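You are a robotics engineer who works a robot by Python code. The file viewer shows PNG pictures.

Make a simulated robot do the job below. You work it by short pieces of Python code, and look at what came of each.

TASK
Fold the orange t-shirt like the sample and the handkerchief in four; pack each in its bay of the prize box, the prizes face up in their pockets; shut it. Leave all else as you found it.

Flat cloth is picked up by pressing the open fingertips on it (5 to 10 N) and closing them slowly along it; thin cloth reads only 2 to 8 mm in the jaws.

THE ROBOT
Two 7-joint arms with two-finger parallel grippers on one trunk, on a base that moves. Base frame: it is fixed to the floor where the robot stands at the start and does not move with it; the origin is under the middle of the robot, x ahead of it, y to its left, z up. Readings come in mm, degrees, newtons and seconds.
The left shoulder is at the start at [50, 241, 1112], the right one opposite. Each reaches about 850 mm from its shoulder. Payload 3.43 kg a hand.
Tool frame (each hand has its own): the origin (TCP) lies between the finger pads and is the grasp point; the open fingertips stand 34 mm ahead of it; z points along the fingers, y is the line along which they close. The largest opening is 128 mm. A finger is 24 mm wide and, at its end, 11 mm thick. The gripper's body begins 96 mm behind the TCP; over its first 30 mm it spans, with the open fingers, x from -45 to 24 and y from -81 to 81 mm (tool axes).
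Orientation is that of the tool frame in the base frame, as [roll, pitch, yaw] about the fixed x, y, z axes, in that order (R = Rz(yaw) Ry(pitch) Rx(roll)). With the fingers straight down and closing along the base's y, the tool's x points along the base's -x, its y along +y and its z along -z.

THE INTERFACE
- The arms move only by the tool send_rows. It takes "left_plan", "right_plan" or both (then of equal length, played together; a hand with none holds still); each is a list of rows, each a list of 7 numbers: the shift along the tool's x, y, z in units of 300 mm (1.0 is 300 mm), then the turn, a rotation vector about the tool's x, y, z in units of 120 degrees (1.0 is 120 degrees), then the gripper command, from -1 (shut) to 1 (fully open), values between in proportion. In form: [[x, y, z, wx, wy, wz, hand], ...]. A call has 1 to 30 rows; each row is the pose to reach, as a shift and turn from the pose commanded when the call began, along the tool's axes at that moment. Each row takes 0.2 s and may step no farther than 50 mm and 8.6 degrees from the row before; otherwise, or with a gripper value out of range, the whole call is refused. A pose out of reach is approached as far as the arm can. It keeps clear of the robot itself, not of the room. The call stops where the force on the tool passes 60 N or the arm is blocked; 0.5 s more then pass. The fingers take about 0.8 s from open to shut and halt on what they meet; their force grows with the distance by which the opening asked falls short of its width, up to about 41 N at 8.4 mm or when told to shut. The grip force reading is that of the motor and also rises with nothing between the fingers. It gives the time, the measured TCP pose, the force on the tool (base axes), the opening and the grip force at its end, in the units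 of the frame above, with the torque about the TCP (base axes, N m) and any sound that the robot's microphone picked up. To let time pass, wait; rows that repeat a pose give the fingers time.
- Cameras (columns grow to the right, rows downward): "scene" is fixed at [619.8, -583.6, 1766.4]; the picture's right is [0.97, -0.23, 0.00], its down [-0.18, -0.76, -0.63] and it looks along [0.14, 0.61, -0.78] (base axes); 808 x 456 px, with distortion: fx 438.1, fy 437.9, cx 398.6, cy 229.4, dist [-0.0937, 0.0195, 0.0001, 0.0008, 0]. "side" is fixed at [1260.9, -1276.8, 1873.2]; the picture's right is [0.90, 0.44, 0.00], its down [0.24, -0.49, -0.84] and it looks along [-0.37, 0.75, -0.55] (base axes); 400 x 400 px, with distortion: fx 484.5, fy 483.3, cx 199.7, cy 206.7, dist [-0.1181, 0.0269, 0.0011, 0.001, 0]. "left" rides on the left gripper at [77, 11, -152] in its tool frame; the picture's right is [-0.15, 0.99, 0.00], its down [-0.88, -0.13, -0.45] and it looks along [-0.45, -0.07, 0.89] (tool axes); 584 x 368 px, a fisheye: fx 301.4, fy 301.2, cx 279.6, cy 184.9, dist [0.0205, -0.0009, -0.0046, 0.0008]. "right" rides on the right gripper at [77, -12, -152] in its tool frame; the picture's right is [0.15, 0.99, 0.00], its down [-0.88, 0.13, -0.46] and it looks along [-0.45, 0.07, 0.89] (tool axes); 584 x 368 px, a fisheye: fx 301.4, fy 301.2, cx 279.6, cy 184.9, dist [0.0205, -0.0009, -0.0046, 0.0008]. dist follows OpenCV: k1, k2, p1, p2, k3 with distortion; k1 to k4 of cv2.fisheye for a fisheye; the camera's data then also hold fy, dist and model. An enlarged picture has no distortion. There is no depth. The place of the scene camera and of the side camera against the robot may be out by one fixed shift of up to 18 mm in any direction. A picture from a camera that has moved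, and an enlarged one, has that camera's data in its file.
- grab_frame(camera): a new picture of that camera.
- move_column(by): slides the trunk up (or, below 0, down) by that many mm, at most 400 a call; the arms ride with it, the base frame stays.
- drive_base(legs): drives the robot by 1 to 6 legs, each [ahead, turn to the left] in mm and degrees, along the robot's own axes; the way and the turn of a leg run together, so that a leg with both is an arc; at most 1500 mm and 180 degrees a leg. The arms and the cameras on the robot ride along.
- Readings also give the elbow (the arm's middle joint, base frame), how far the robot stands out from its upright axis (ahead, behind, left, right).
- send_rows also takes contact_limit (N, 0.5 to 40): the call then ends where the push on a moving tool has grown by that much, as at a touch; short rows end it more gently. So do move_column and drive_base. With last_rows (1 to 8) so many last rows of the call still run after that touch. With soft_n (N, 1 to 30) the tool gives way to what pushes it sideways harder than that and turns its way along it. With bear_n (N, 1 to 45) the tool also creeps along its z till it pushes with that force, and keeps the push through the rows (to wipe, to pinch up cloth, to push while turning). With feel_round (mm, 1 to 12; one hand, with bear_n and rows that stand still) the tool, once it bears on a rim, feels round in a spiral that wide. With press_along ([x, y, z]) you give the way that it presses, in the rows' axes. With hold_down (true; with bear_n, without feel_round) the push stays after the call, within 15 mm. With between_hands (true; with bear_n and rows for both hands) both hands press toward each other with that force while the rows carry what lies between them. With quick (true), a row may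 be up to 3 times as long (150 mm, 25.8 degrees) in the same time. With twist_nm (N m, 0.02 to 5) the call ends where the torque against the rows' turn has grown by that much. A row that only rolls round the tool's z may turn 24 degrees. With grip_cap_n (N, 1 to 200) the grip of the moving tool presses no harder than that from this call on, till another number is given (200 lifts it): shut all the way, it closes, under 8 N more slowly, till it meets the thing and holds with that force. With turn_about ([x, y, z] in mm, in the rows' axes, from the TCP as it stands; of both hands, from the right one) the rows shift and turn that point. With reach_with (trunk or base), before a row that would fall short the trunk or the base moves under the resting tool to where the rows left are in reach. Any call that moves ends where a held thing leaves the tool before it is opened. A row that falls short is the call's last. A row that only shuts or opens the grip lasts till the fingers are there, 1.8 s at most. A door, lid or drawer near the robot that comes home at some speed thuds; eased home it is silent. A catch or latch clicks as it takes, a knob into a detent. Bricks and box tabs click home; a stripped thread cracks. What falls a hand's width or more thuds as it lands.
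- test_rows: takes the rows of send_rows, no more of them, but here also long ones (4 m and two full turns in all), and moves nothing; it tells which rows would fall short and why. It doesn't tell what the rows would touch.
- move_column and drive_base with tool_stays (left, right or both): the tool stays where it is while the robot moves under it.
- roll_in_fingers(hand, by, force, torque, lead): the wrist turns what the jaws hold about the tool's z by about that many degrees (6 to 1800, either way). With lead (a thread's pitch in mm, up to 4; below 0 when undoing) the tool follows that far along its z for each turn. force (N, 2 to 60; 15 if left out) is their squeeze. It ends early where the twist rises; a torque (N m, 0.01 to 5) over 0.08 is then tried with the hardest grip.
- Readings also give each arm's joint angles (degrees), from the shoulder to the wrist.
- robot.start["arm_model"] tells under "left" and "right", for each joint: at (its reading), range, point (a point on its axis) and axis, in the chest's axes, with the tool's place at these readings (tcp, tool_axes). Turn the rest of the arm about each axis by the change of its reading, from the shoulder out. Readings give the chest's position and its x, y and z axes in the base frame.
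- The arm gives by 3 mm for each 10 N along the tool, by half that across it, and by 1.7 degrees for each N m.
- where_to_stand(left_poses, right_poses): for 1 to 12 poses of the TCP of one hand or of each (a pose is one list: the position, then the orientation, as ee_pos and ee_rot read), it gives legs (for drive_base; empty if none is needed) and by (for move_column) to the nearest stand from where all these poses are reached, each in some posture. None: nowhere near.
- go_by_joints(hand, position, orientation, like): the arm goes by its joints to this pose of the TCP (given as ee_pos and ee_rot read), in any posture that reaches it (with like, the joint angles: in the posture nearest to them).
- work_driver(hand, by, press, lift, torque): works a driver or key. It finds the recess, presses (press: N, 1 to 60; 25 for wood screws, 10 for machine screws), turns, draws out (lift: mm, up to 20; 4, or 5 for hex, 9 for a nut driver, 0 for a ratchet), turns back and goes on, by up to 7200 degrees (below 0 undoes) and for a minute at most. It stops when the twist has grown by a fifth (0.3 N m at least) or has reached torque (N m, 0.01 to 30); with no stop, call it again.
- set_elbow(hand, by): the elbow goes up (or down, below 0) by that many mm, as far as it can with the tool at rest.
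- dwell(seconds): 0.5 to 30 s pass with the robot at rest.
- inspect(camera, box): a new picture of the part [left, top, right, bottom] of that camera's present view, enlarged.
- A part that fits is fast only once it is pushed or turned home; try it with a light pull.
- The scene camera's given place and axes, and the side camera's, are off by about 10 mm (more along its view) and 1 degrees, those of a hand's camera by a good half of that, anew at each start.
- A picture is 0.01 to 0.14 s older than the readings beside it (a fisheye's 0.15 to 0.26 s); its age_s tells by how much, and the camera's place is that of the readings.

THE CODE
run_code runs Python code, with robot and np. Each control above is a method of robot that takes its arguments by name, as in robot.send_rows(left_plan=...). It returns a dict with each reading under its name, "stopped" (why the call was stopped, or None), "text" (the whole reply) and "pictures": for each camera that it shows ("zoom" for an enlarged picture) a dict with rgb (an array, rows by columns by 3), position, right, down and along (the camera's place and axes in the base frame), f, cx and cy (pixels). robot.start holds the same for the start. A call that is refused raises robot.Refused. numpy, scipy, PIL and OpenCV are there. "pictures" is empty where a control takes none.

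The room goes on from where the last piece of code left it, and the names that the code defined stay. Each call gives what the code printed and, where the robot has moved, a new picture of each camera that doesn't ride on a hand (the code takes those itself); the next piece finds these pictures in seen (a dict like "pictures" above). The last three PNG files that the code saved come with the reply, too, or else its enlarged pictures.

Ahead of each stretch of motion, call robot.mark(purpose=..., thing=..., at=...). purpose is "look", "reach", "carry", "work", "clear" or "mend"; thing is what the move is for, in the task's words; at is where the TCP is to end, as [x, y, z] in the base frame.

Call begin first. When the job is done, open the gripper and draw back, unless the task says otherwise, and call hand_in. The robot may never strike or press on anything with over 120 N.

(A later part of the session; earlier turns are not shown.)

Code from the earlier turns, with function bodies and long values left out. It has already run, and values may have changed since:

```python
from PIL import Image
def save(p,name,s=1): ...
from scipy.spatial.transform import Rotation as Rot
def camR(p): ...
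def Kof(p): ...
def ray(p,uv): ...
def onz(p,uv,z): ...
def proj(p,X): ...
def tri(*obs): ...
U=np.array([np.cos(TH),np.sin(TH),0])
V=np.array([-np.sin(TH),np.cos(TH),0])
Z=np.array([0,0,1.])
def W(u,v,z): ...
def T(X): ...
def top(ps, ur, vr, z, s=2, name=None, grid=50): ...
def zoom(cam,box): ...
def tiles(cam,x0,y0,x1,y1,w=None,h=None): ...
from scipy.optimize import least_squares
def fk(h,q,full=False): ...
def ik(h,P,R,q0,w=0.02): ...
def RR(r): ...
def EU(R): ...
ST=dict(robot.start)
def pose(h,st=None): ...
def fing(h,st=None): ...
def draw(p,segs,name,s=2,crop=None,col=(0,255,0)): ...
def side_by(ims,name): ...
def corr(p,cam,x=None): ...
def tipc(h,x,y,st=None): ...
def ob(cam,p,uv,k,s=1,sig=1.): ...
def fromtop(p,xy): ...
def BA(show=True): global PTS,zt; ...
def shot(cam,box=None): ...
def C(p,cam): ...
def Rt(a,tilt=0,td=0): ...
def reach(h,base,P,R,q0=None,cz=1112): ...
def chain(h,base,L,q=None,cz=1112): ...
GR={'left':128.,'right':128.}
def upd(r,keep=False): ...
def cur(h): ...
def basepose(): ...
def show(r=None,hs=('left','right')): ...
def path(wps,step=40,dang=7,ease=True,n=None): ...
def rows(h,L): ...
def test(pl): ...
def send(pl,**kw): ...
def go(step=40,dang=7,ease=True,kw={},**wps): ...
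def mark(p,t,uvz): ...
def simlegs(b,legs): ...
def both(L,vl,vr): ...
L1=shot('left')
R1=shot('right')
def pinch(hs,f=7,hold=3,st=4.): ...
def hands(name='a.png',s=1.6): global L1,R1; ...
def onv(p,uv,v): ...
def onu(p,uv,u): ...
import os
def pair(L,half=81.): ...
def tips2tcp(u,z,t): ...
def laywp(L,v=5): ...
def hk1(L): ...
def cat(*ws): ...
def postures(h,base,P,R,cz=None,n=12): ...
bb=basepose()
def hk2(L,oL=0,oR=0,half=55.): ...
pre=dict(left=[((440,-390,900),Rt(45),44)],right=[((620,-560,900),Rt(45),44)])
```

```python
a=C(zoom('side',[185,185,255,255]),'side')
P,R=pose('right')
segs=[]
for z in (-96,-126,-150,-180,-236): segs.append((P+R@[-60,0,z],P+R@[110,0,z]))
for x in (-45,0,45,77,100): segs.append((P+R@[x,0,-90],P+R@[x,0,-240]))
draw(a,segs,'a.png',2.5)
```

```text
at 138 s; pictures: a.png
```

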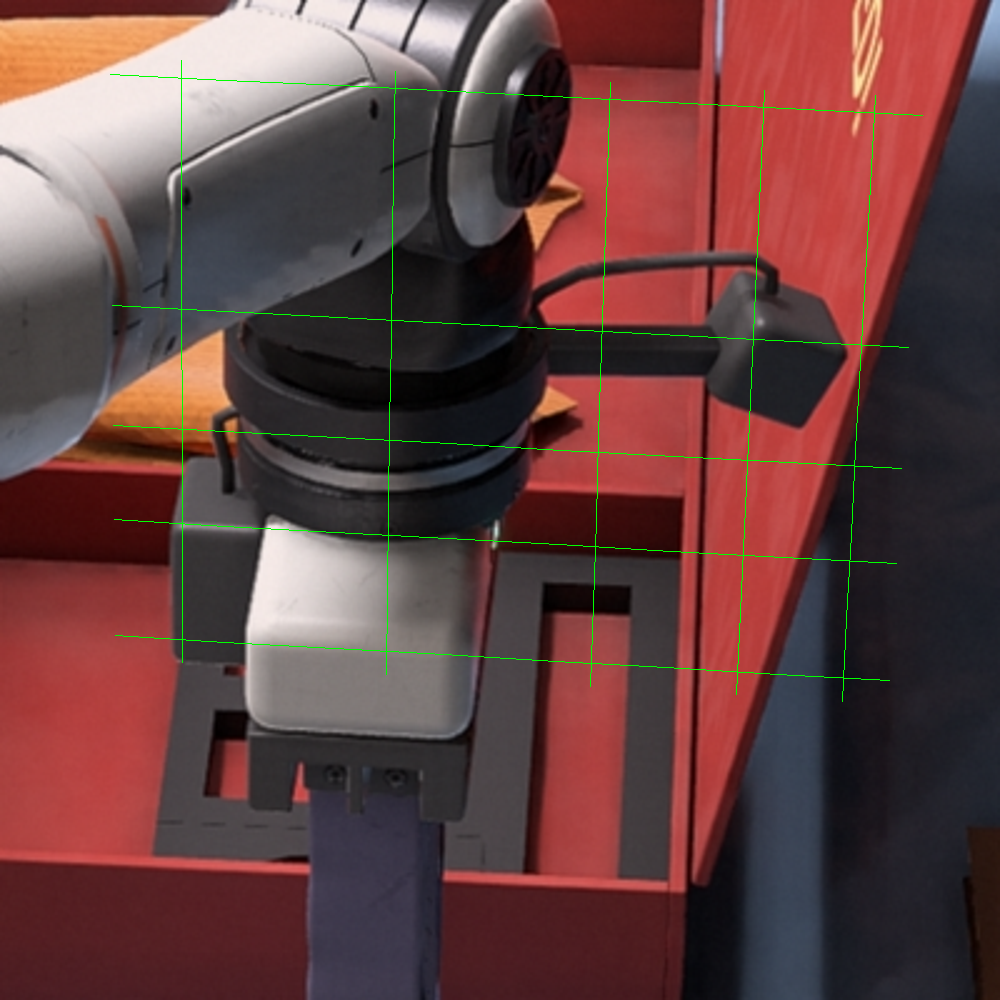

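```python
from scipy.spatial import cKDTree
def boxpts(x,y,z,s=8):
    g=[np.linspace(a,b,max(2,int((b-a)/s)+2)) for a,b in (x,y,z)]
    G=np.stack(np.meshgrid(*g,indexing='ij'),-1).reshape(-1,3)
    m=np.zeros(len(G),bool)
    for i,(a,b) in enumerate((x,y,z)): m|=(G[:,i]==a)|(G[:,i]==b)
    return G[m]
def cyl(r,z0,z1):
    t=np.linspace(0,2*np.pi,32);return np.array([[r*np.cos(a),r*np.sin(a),z] for a in t for z in np.arange(z0,z1+1,8)])
def handpts(h,o):
    cy=11 if h=='left' else -12
    P=[boxpts((-25,25),(-81,81),(-140,-96)),boxpts((-46,-24),(-20,20),(-138,-96)),cyl(36,-195,-140),cyl(48,-280,-200),boxpts((66,97),(cy-17,cy+17),(-190,-148)),boxpts((30,70),(-10,10),(-190,-165))]
    for s in (1,-1):
        P.append(boxpts((-12,12),tuple(sorted((s*o/2,s*(o/2+11)))),(0,34)));P.append(boxpts((-13,13),tuple(sorted((s*o/2,s*(o/2+18)))),(-96,0)))
    return np.vstack(P)
LID0=np.array([712,861.]);LID1=np.array([777,1181.])
def lidpts():
    return np.array([W(*(LID0+(LID1-LID0)*t)[:1],v,(LID0+(LID1-LID0)*t)[1]) for t in np.linspace(0,1,66) for v in np.arange(-337,143,5.)])
def wallpts():
    L=[boxpts((381,385),(-337,142),(800,860),5),boxpts((706,710),(-337,142),(800,860),5),boxpts((381,710),(-337,-333),(800,860),5),boxpts((381,710),(-131,-127),(800,833),5)]
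    G=np.vstack(L);return G[:,:1]*U+G[:,1:2]*V+G[:,2:]*Z
LT=cKDTree(lidpts());WT=cKDTree(wallpts())
def clear(pl):
    N=len(next(iter(pl.values())));hh=[];ld=[];wl=[]
    for i in range(N):
        X={}
        for h in ('left','right'):
            P,R,g=pl[h][i] if h in pl else (*cur(h),GR[h])
            X[h]=handpts(h,max(g,3))@R.T+P
        hh.append(cKDTree(X['left']).query(X['right'])[0].min());ld.append(min(LT.query(X[h])[0].min() for h in pl));wl.append(min(WT.query(X[h])[0].min() for h in pl))
    print('clear hands %.0f (row %d), lid %.0f (row %d), walls %.0f (row %d)'%(min(hh),np.argmin(hh),min(ld),np.argmin(ld),min(wl),np.argmin(wl)))
    return min(hh),min(ld),min(wl)
pre=dict(left=[((440,-405,905),Rt(50),44)],right=[((610,-575,900),Rt(45),44)])
pl=path(cat(pre,hk2([(515.3,-502,878,-1.6,0,44),(515.3,-502,845,-1.6,0,44)],5,5)))
c=clear(pl);t=test(pl)
if min(c)>8 and 'every row' in t['text']:
    mark('reach','handkerchief',(517,-444,838))
    r=send(pl);show(r)
    hands()
    save(zoom('side',[110,170,240,335]),'b.png',2.2)
```

```text
clear hands 8 (row 14), lid 67 (row 0), walls 35 (row 5)
17 rows: every row is in reach
at 138 s; pictures: scene, side
```

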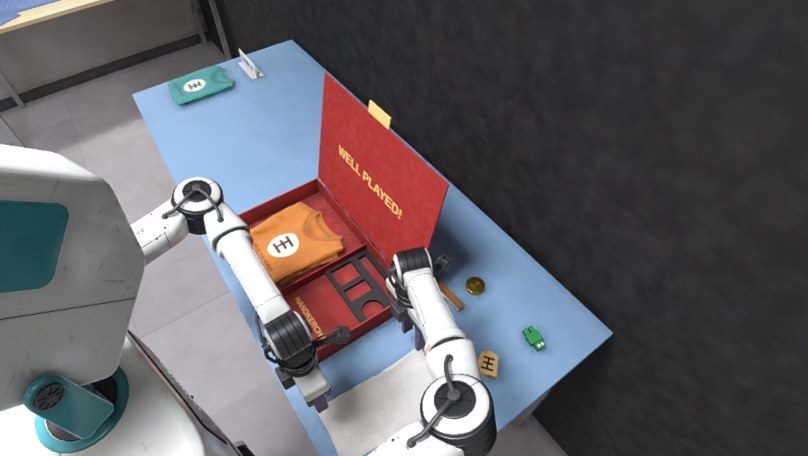

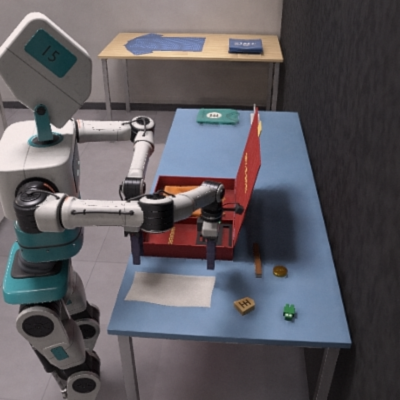

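```python
pl=path(cat(pre,hk2([(515.3,-502,878,-1.6,0,44),(515.3,-502,845,-1.6,0,44)],6,6)))
c=clear(pl);t=test(pl)
if min(c)>10 and 'every row' in t['text']:
    mark('reach','handkerchief',(517,-444,838))
    r=send(pl);show(r)
    r=send(path(hk2([(515.3,-502,828,-1.6,0,44)],6,6),step=3,ease=False),contact_limit=5);show(r)
    hands()
    save(zoom('side',[110,170,240,335]),'b.png',2.2)
```

```text
clear hands 11 (row 13), lid 67 (row 0), walls 35 (row 5)
17 rows: every row is in reach
left uvz [ 517.  -443.   843.9] F [1.7 0.6 1.9] open 43.9 gf 0.0 q [ 77.   1. -99.  80. -99.  74. 154.]
right uvz [ 513.7 -560.2  845.4] F [ 1.3 -0.7  0.2] open 43.9 gf 0.1 q [  90.   50. -118.  118. -103.   60.   -3.]
t 141.6 base [  97.  -469.4   14.3] chest z 1214.8
left joints allow a turn about the tool's z of: [320.0, -20.0] | right joints allow a turn about the tool's z of: [180.0, -170.0]
STOPPED: stopped in row 5 (left hand): the force on the tool changed by as much as was asked; the commanded pose now lies on the row's line, as far along as the tool got
left uvz [ 517.4 -443.2  836.4] F [ 1.2 -0.3  0.5] open 43.9 gf 0.0 q [ 76.   1. -99.  79. -99.  73. 153.]
right uvz [ 513.3 -560.1  838.1] F [ 0.7 -0.1  0.4] open 43.9 gf 0.1 q [  89.   50. -118.  117. -104.   59.   -3.]
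t 143.0 base [  97.1 -469.5   14.3] chest z 1214.7
left joints allow a turn about the tool's z of: [320.0, -20.0] | right joints allow a turn about the tool's z of: [180.0, -170.0] | stopped in row 5 (left hand): the force on the tool changed by as much as was asked; the commanded pose now lies on the row's line, as far along as the tool got
at 143 s; pictures: scene, side, a.png, b.png
```

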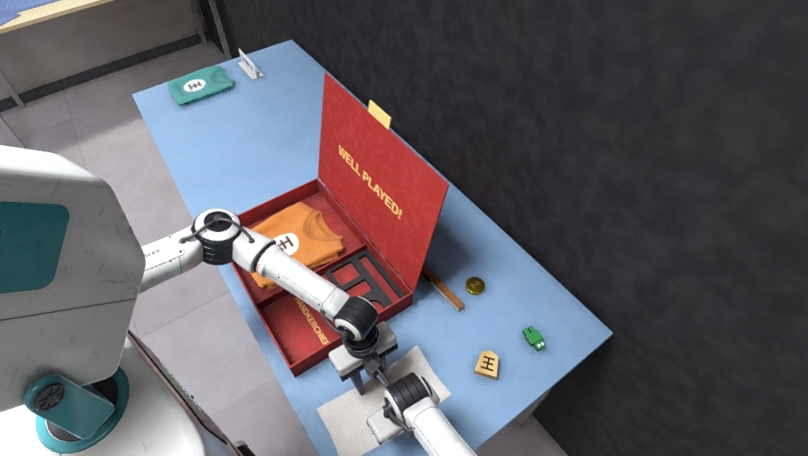

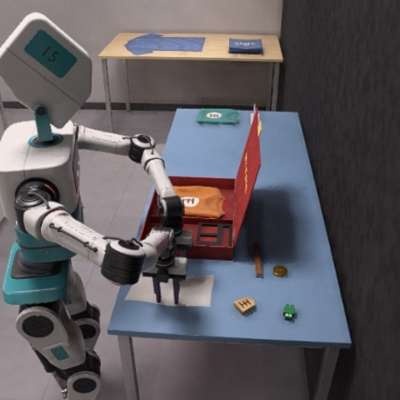

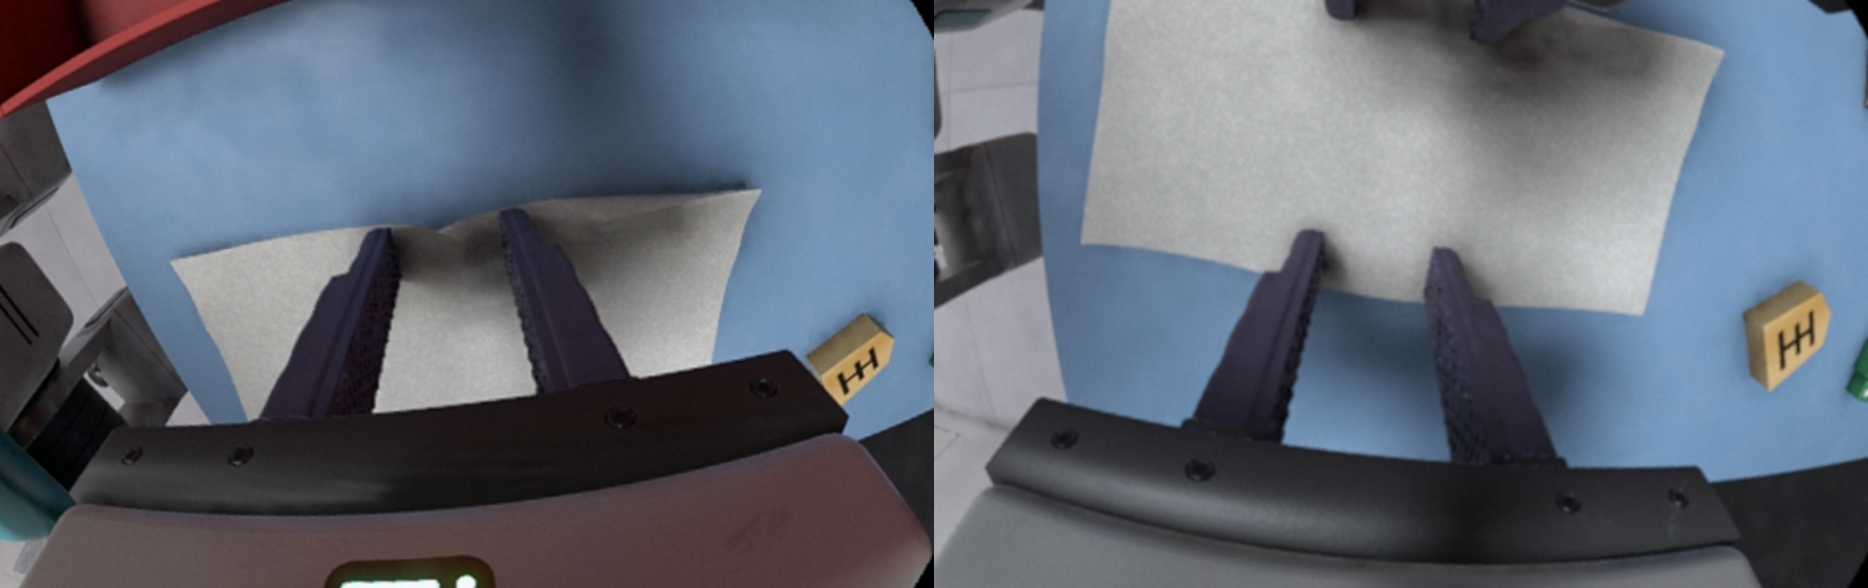

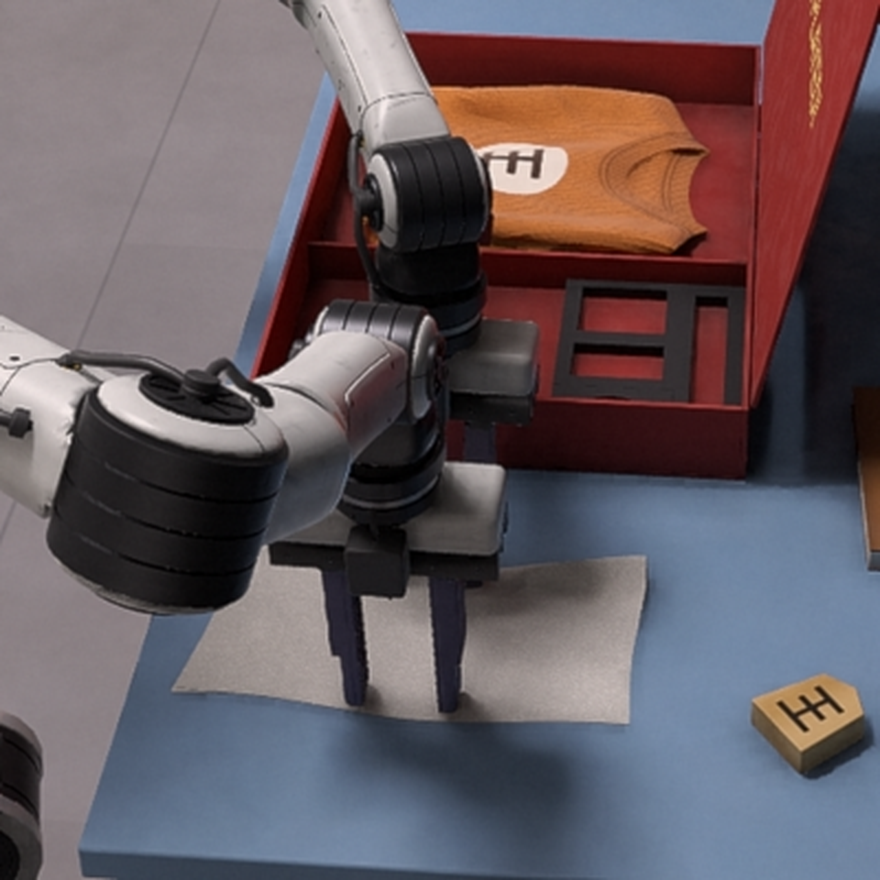

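```python
mark('work','handkerchief',(517,-443,836))
r=pinch(['left','right'],f=7,hold=4)
hands()
save(zoom('side',[120,235,230,330]),'b.png',2.2)
```

```text
left uvz [ 517.6 -443.9  836.1] F [ 0.2 -0.7  6.8] open 2.0 gf 40.7 q [ 76.   1. -99.  78. -99.  73. 153.]
right uvz [ 513.7 -558.7  836.3] F [-0.9  1.4  8.3] open 2.0 gf 41.2 q [  89.   49. -118.  117. -104.   59.   -3.]
t 153.6 base [  97.  -469.4   14.3] chest z 1214.9
left joints allow a turn about the tool's z of: [320.0, -20.0] | right joints allow a turn about the tool's z of: [180.0, -170.0]
at 154 s; pictures: scene, side, a.png, b.png
```

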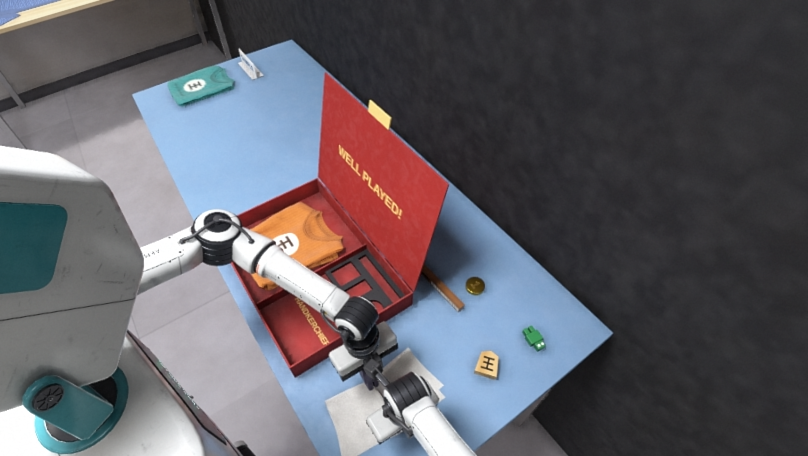

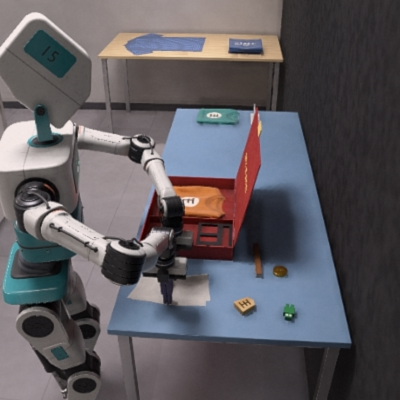

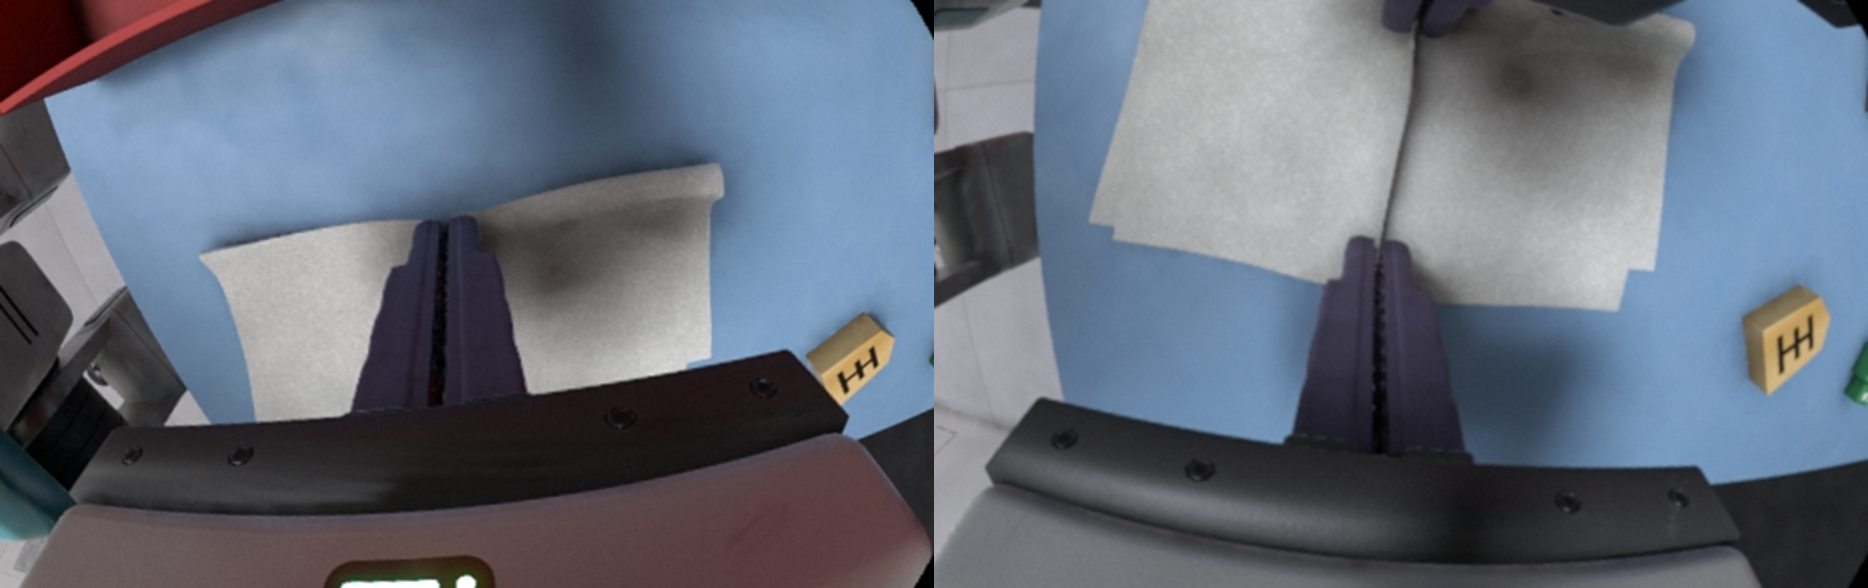

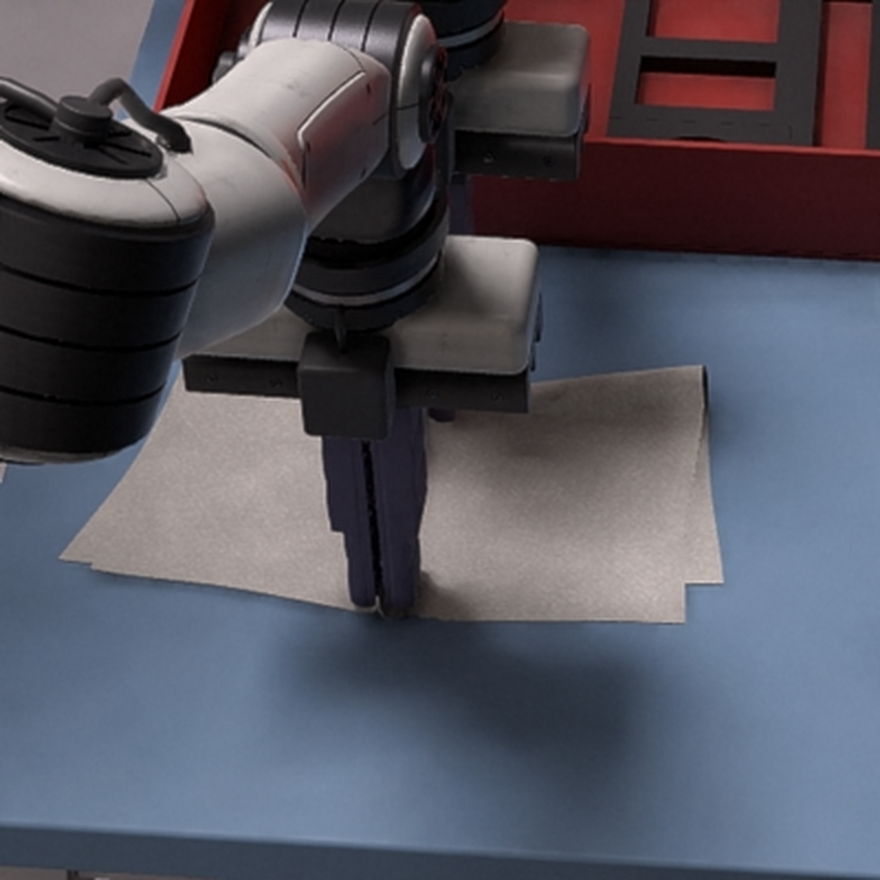

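```python
for n,uv in dict(bot_near=(1090,222),top_near=(1114,239),top_far=(1618,310),bot_far=(1654,270)).items(): print(n,T(onz(R1,(np.array(uv)-[934,0]+.5)/1.6-.5,802)))
for h in ('left','right'):
    P,R=pose(h);print(h,T(P+R@[12,0,34]),T(P+R@[-12,0,34]))
top([R1],(370,680),(-600,-400),802,3,'a.png');top([L1],(370,680),(-600,-400),802,3,'b.png')
side_by([Image.open('a.png'),Image.open('b.png')],'a.png');os.remove('b.png')
save(zoom('side',[150,290,185,315]),'b.png',2)
```

```text
bot_near [ 382.7 -549.5  802. ]
top_near [ 395.4 -556.5  802. ]
top_far [ 630.4 -563.6  802. ]
bot_far [ 644.2 -541.4  802. ]
left [ 517.7 -435.6  801. ] [ 517.  -459.4  803.6]
right [ 514.2 -543.3  803.7] [ 513.7 -567.2  801.2]
at 154 s; pictures: a.png, b.png
```

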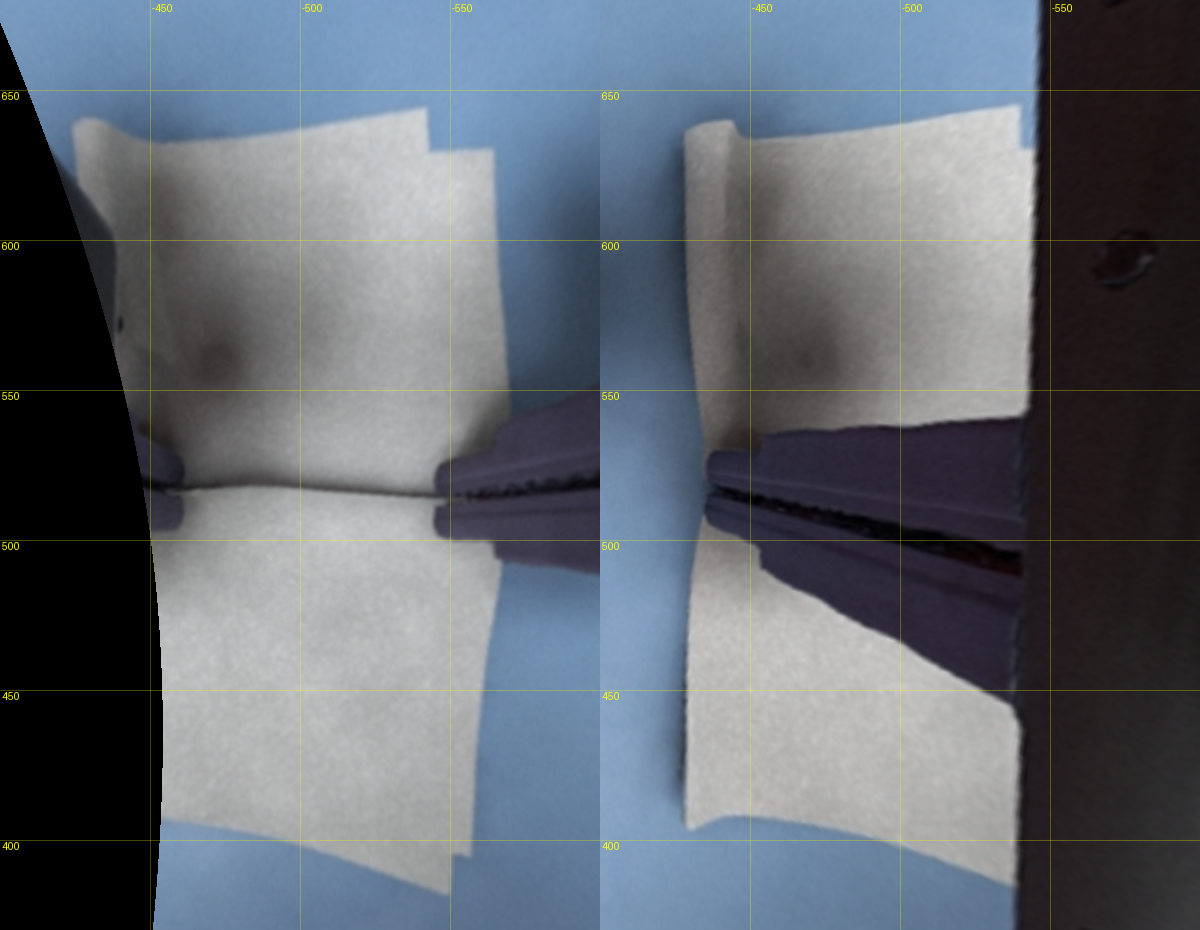

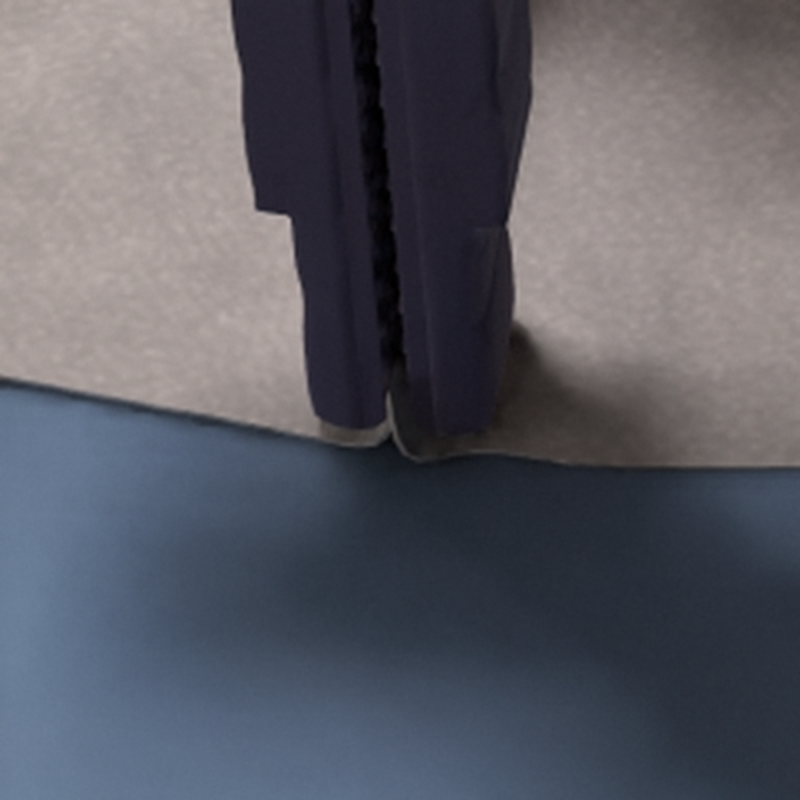

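```python
mark('mend','handkerchief',(513.7,-558.7,836))
P,R=cur('right')
r=send({'right':[(P,R,g) for g in (8,14,20,26,32,38,44)]},bear_n=6);show(r)
hands()
top([R1],(370,680),(-600,-400),802,3,'b.png')
save(zoom('side',[120,235,230,330]),'c.png',2.2)
```

```text
left uvz [ 517.8 -443.8  836.1] F [-0.2 -0.7  7.1] open 2.0 gf 41.2 q [ 76.   1. -99.  78. -99.  73. 153.]
right uvz [ 514.7 -558.6  836.5] F [1.3 0.8 5.4] open 44.3 gf 0.1 q [  89.   49. -117.  117. -104.   59.   -3.]
t 155.8 base [  97.1 -469.5   14.3] chest z 1214.8
right joints allow a turn about the tool's z of: [180.0, -170.0]
at 156 s; pictures: scene, side, a.png, b.png, c.png
```

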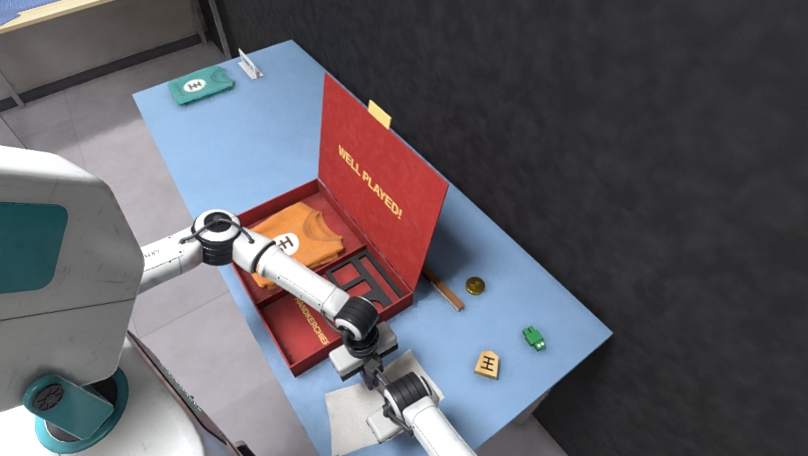

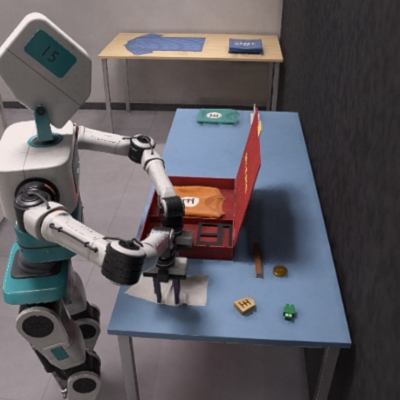

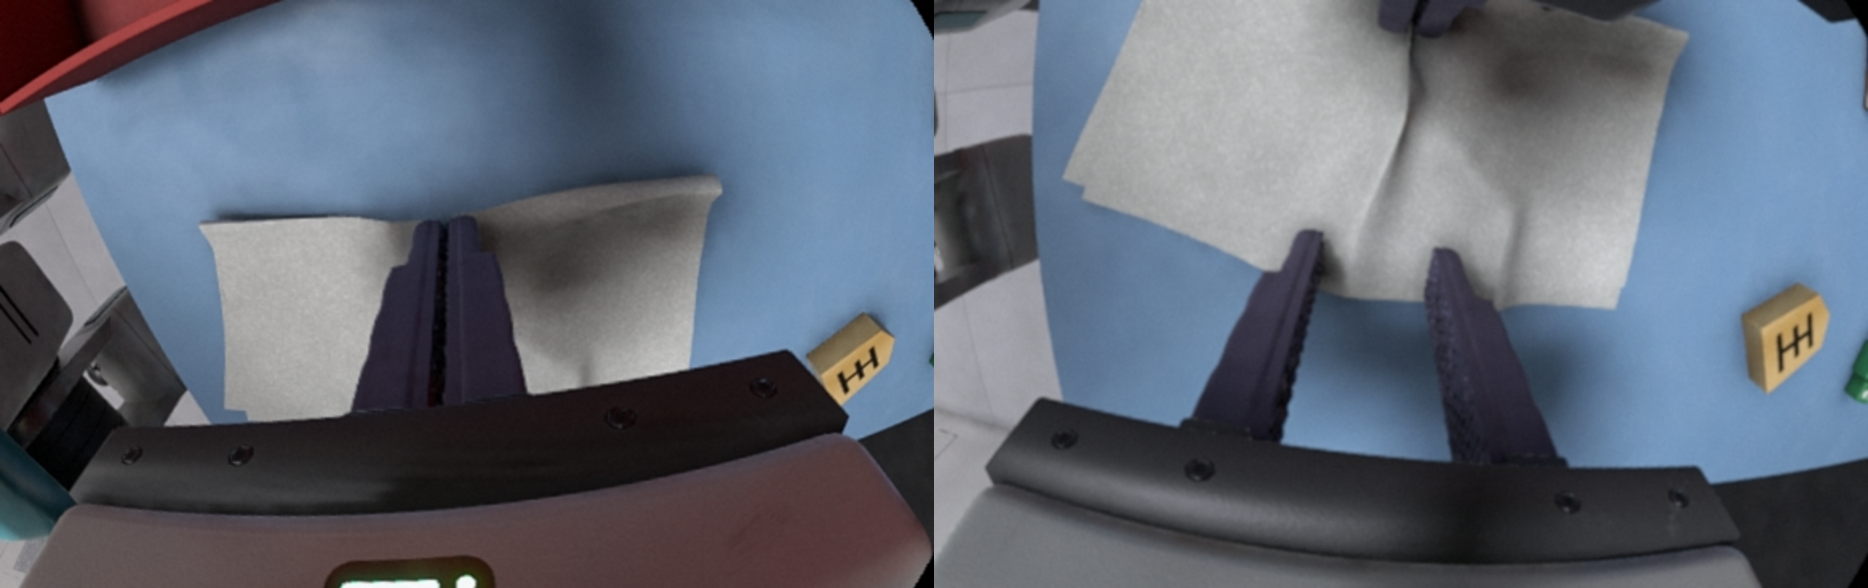

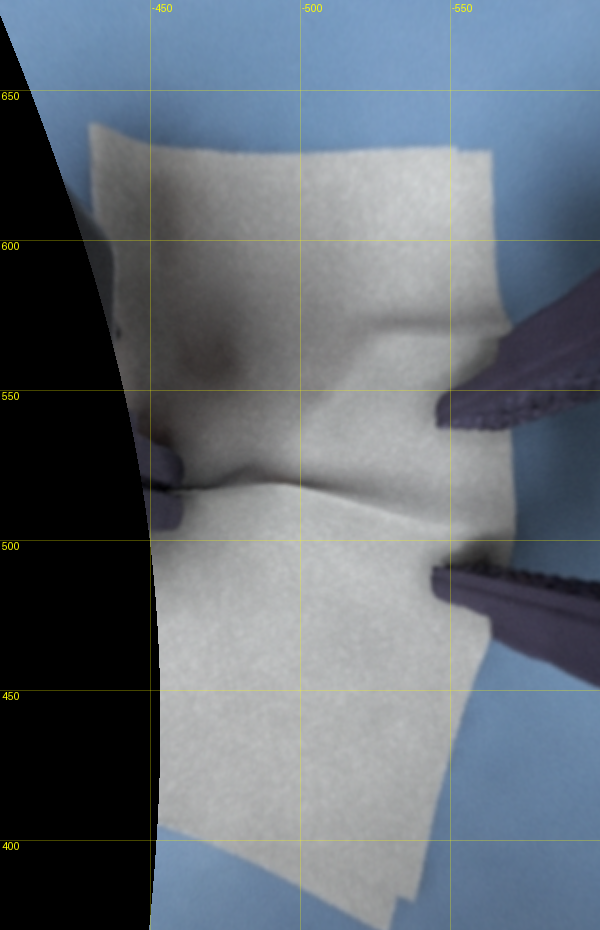

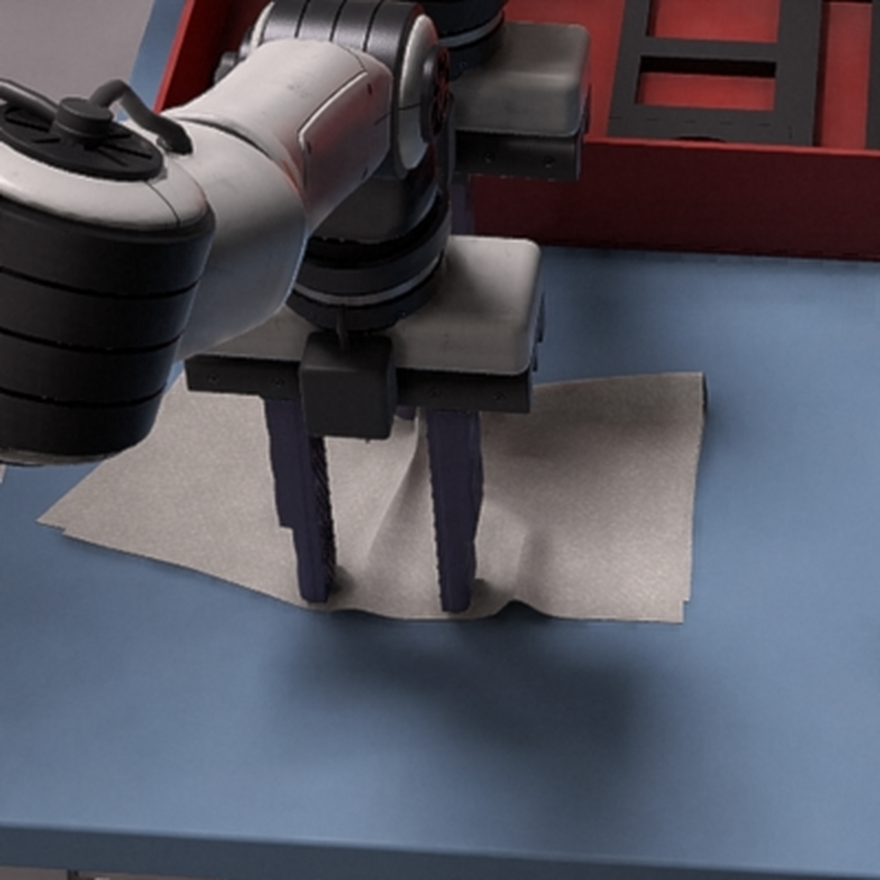

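```python
PL,RL=pose('left');corner=PL+RL@[12,0,34]
RL2=Rt(88.4,12.5,-91.6);PL2=corner+Z*.5-RL2@[12,0,34]
RR2=Rt(85,1,85);tipR=W(507.5,-544,802)
def tcp(tip,R): return T(tip-R@[0,0,34])
pl=path(dict(left=[(T(PL2),RL2,0),(T(PL2),RL2,0),(T(PL2),RL2,0)],right=[(T(pose('right')[0]+Z*7),None,44),(tcp(tipR+Z*8,RR2),RR2,46),(tcp(tipR+Z*3,RR2),RR2,46)]),step=5,dang=2.5)
c=clear(pl);t=test(pl)
if min(c)>7 and 'every row' in t['text']:
    mark('mend','handkerchief',tcp(tipR,RR2))
    r=send(pl);show(r)
    hands()
    top([R1],(350,680),(-600,-400),802,3,'b.png')
```

```text
clear hands 7 (row 8), lid 137 (row 3), walls 82 (row 3)
9 rows: every row is in reach
left uvz [ 517.6 -439.1  836.8] F [ 2.4 -0.5  5.7] open 2.0 gf 41.4 q [ 74.   6. -97.  82. -99.  69. 150.]
right uvz [ 506.8 -545.8  836.1] F [-0.2  1.3  0.7] open 44.5 gf 0.1 q [  88.   43. -117.  115. -103.   64.    4.]
t 157.8 base [  97.1 -469.5   14.3] chest z 1214.8
left joints allow a turn about the tool's z of: [320.0, -20.0] | right joints allow a turn about the tool's z of: [170.0, -180.0]
at 158 s; pictures: scene, side, a.png, b.png
```

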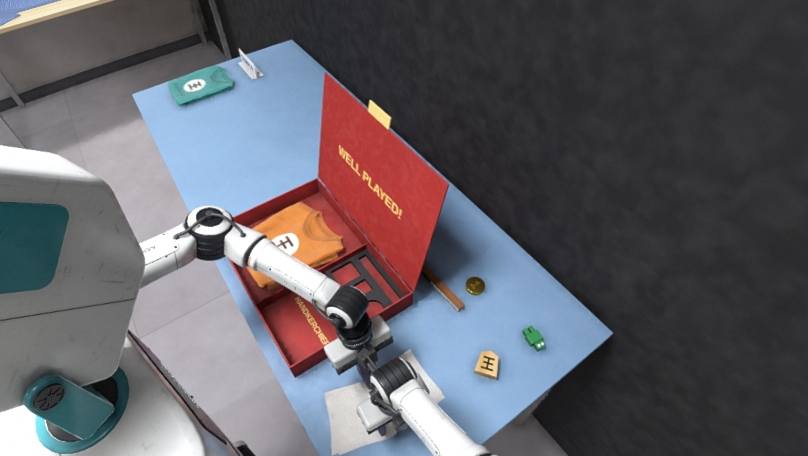

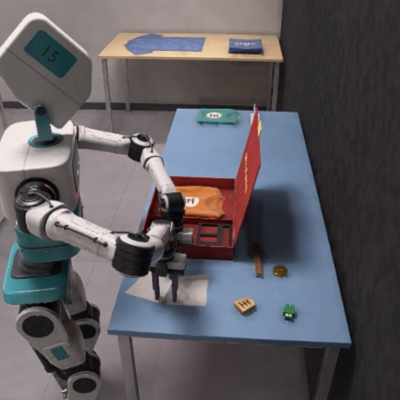

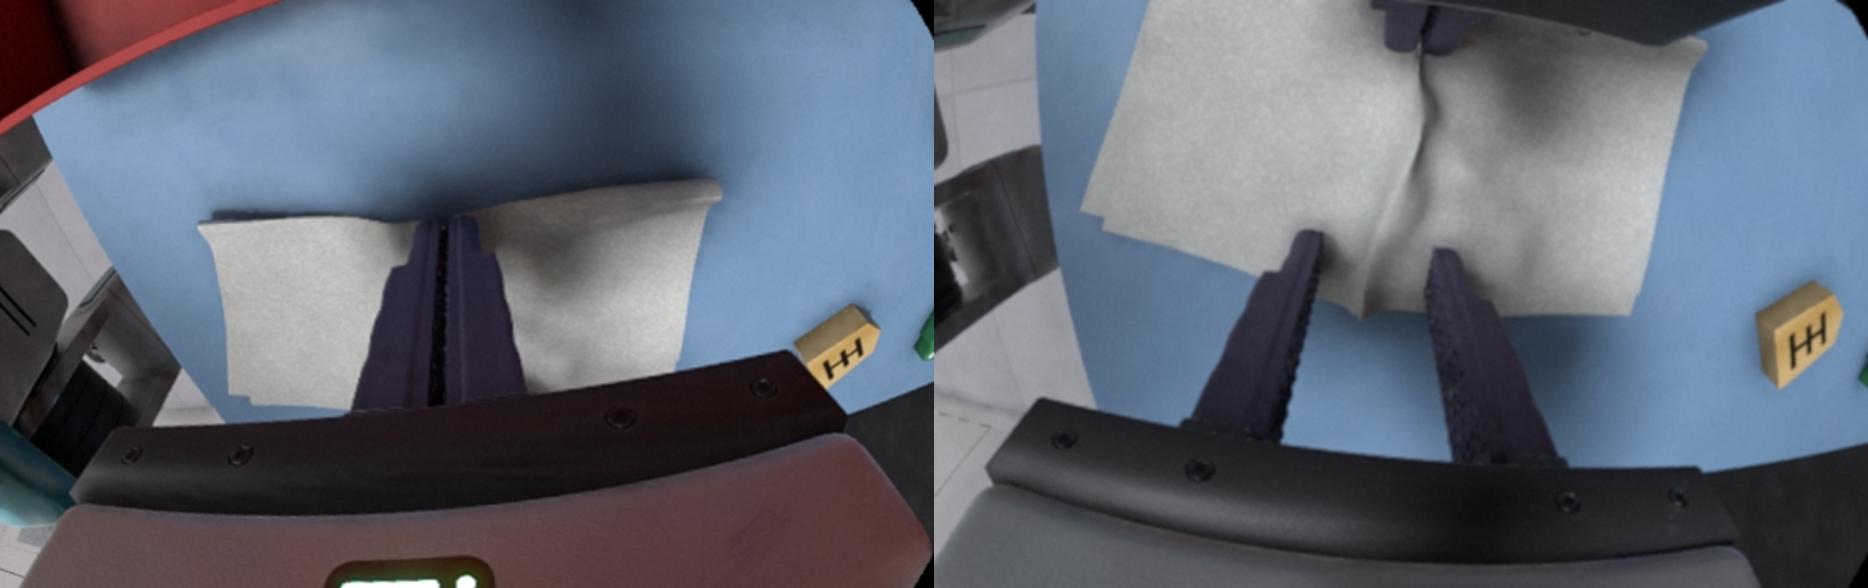

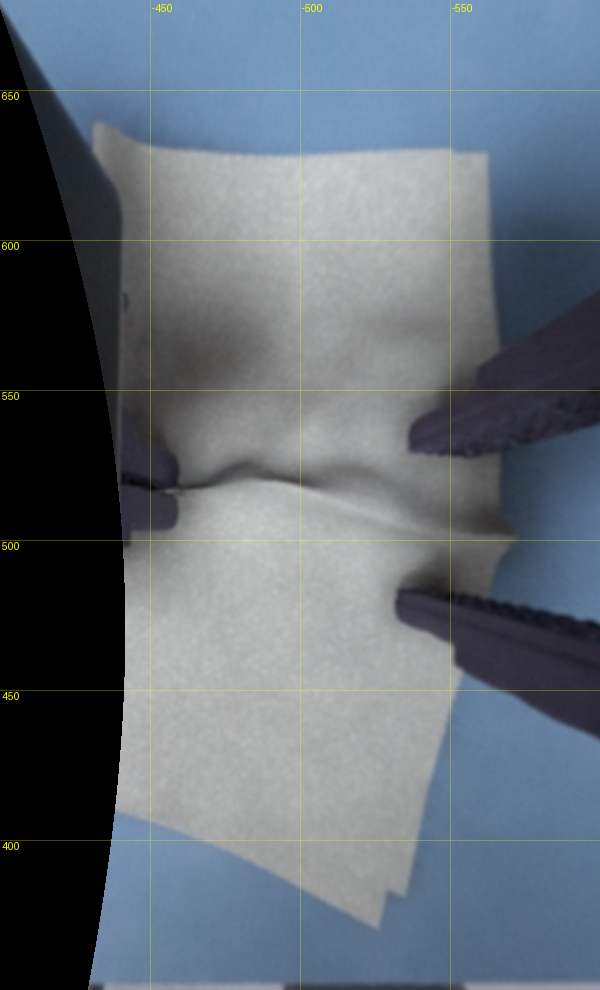

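```python
mark('mend','handkerchief',(507,-545,836))
GR['right']=45.
r=pinch(['right'],f=8,hold=4,st=5.)
hands()
top([R1],(350,680),(-600,-400),802,3,'b.png')
save(zoom('side',[120,235,230,330]),'c.png',2.2)
```

```text
right uvz [ 506.  -544.6  835.8] F [-1.4  0.3  8.1] open 3.0 gf 17.4 q [  88.   43. -116.  115. -103.   65.    5.]
t 165.7 base [  97.1 -469.5   14.3] chest z 1214.8
right joints allow a turn about the tool's z of: [170.0, -180.0]
at 166 s; pictures: scene, side, a.png, b.png, c.png
```

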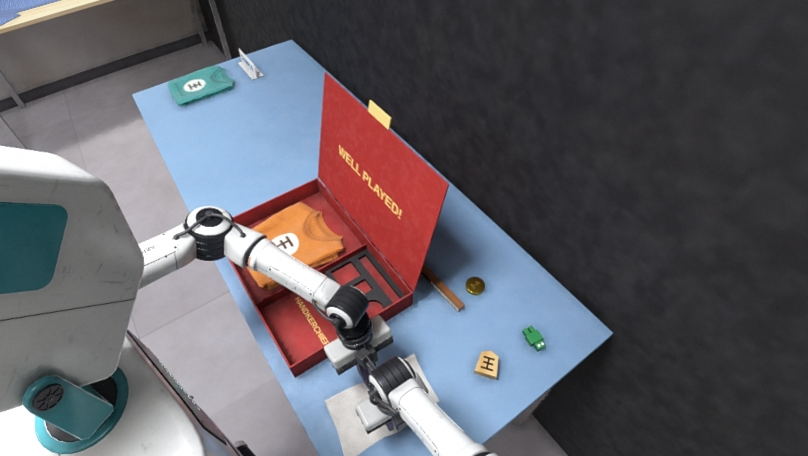

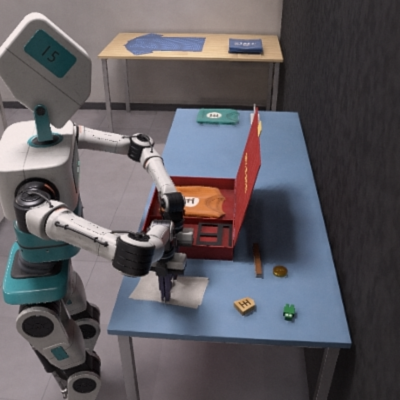

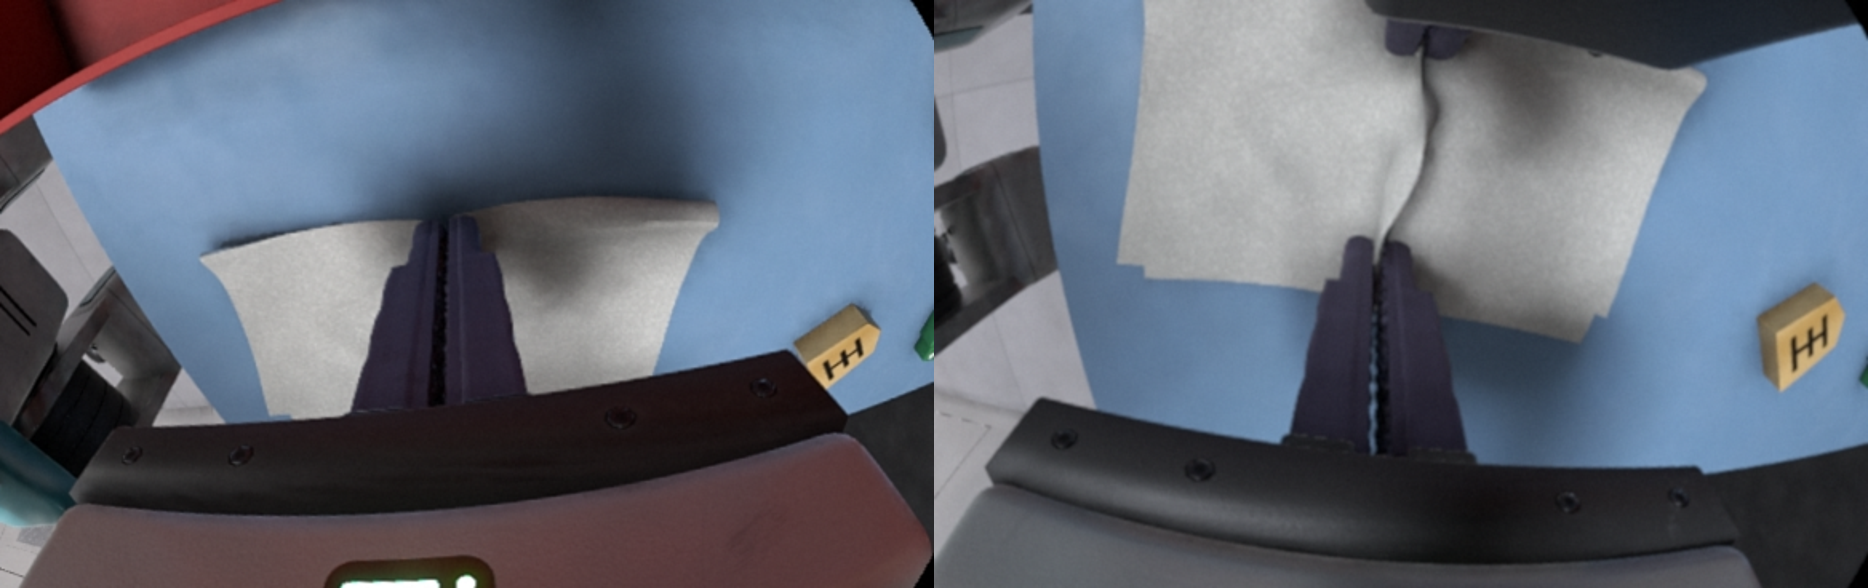

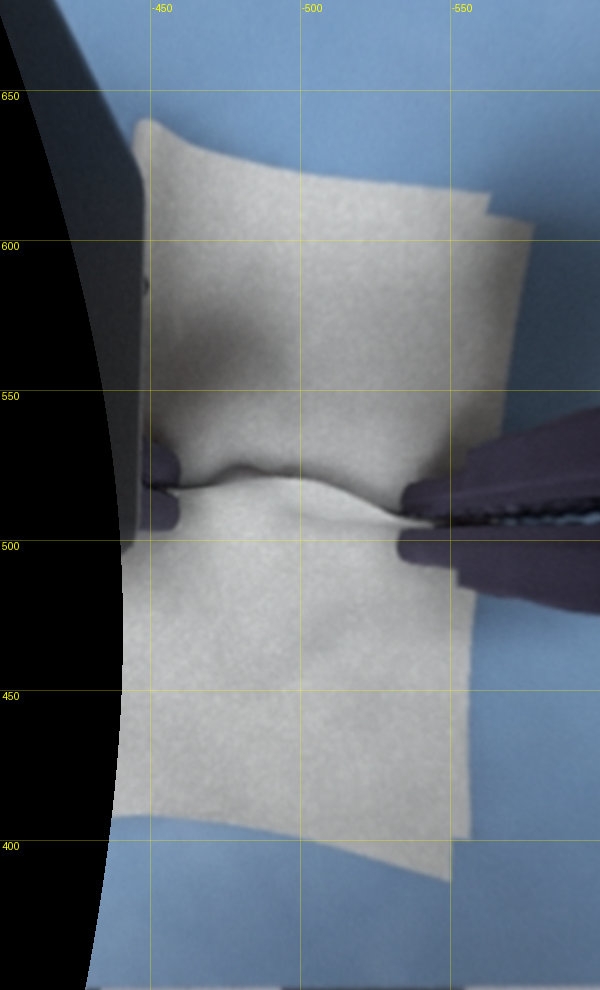

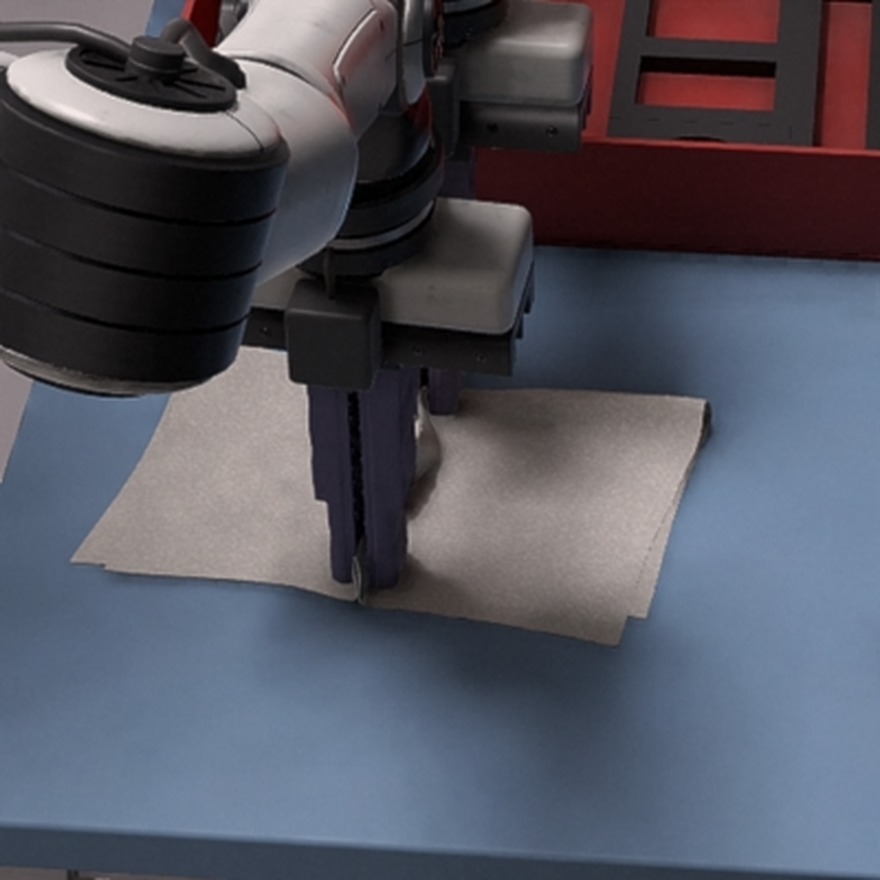

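```python
def hk3(L): return hk2(L,12.5,1,half=50.)
pl=path(hk3([(512,-496,880,-4,0,0),(516,-494,960,-2,2,0),(530,-470,1026,0,5,0)]),step=18)
c=clear(pl);t=test(pl)
if min(c)>5 and 'every row' in t['text']:
    mark('work','handkerchief',(530,-413,1028))
    r=send(pl);show(r)
hands()
a=C(zoom('side',[120,190,240,320]),'side');b=C(zoom('scene',[280,290,480,440]),'scene')
save(a,'b.png',2.2);save(b,'c.png',1.4)
```

```text
clear hands 3 (row 4), lid 138 (row 0), walls 83 (row 0)
13 rows: every row is in reach
at 166 s; pictures: scene, side, a.png, b.png, c.png
```

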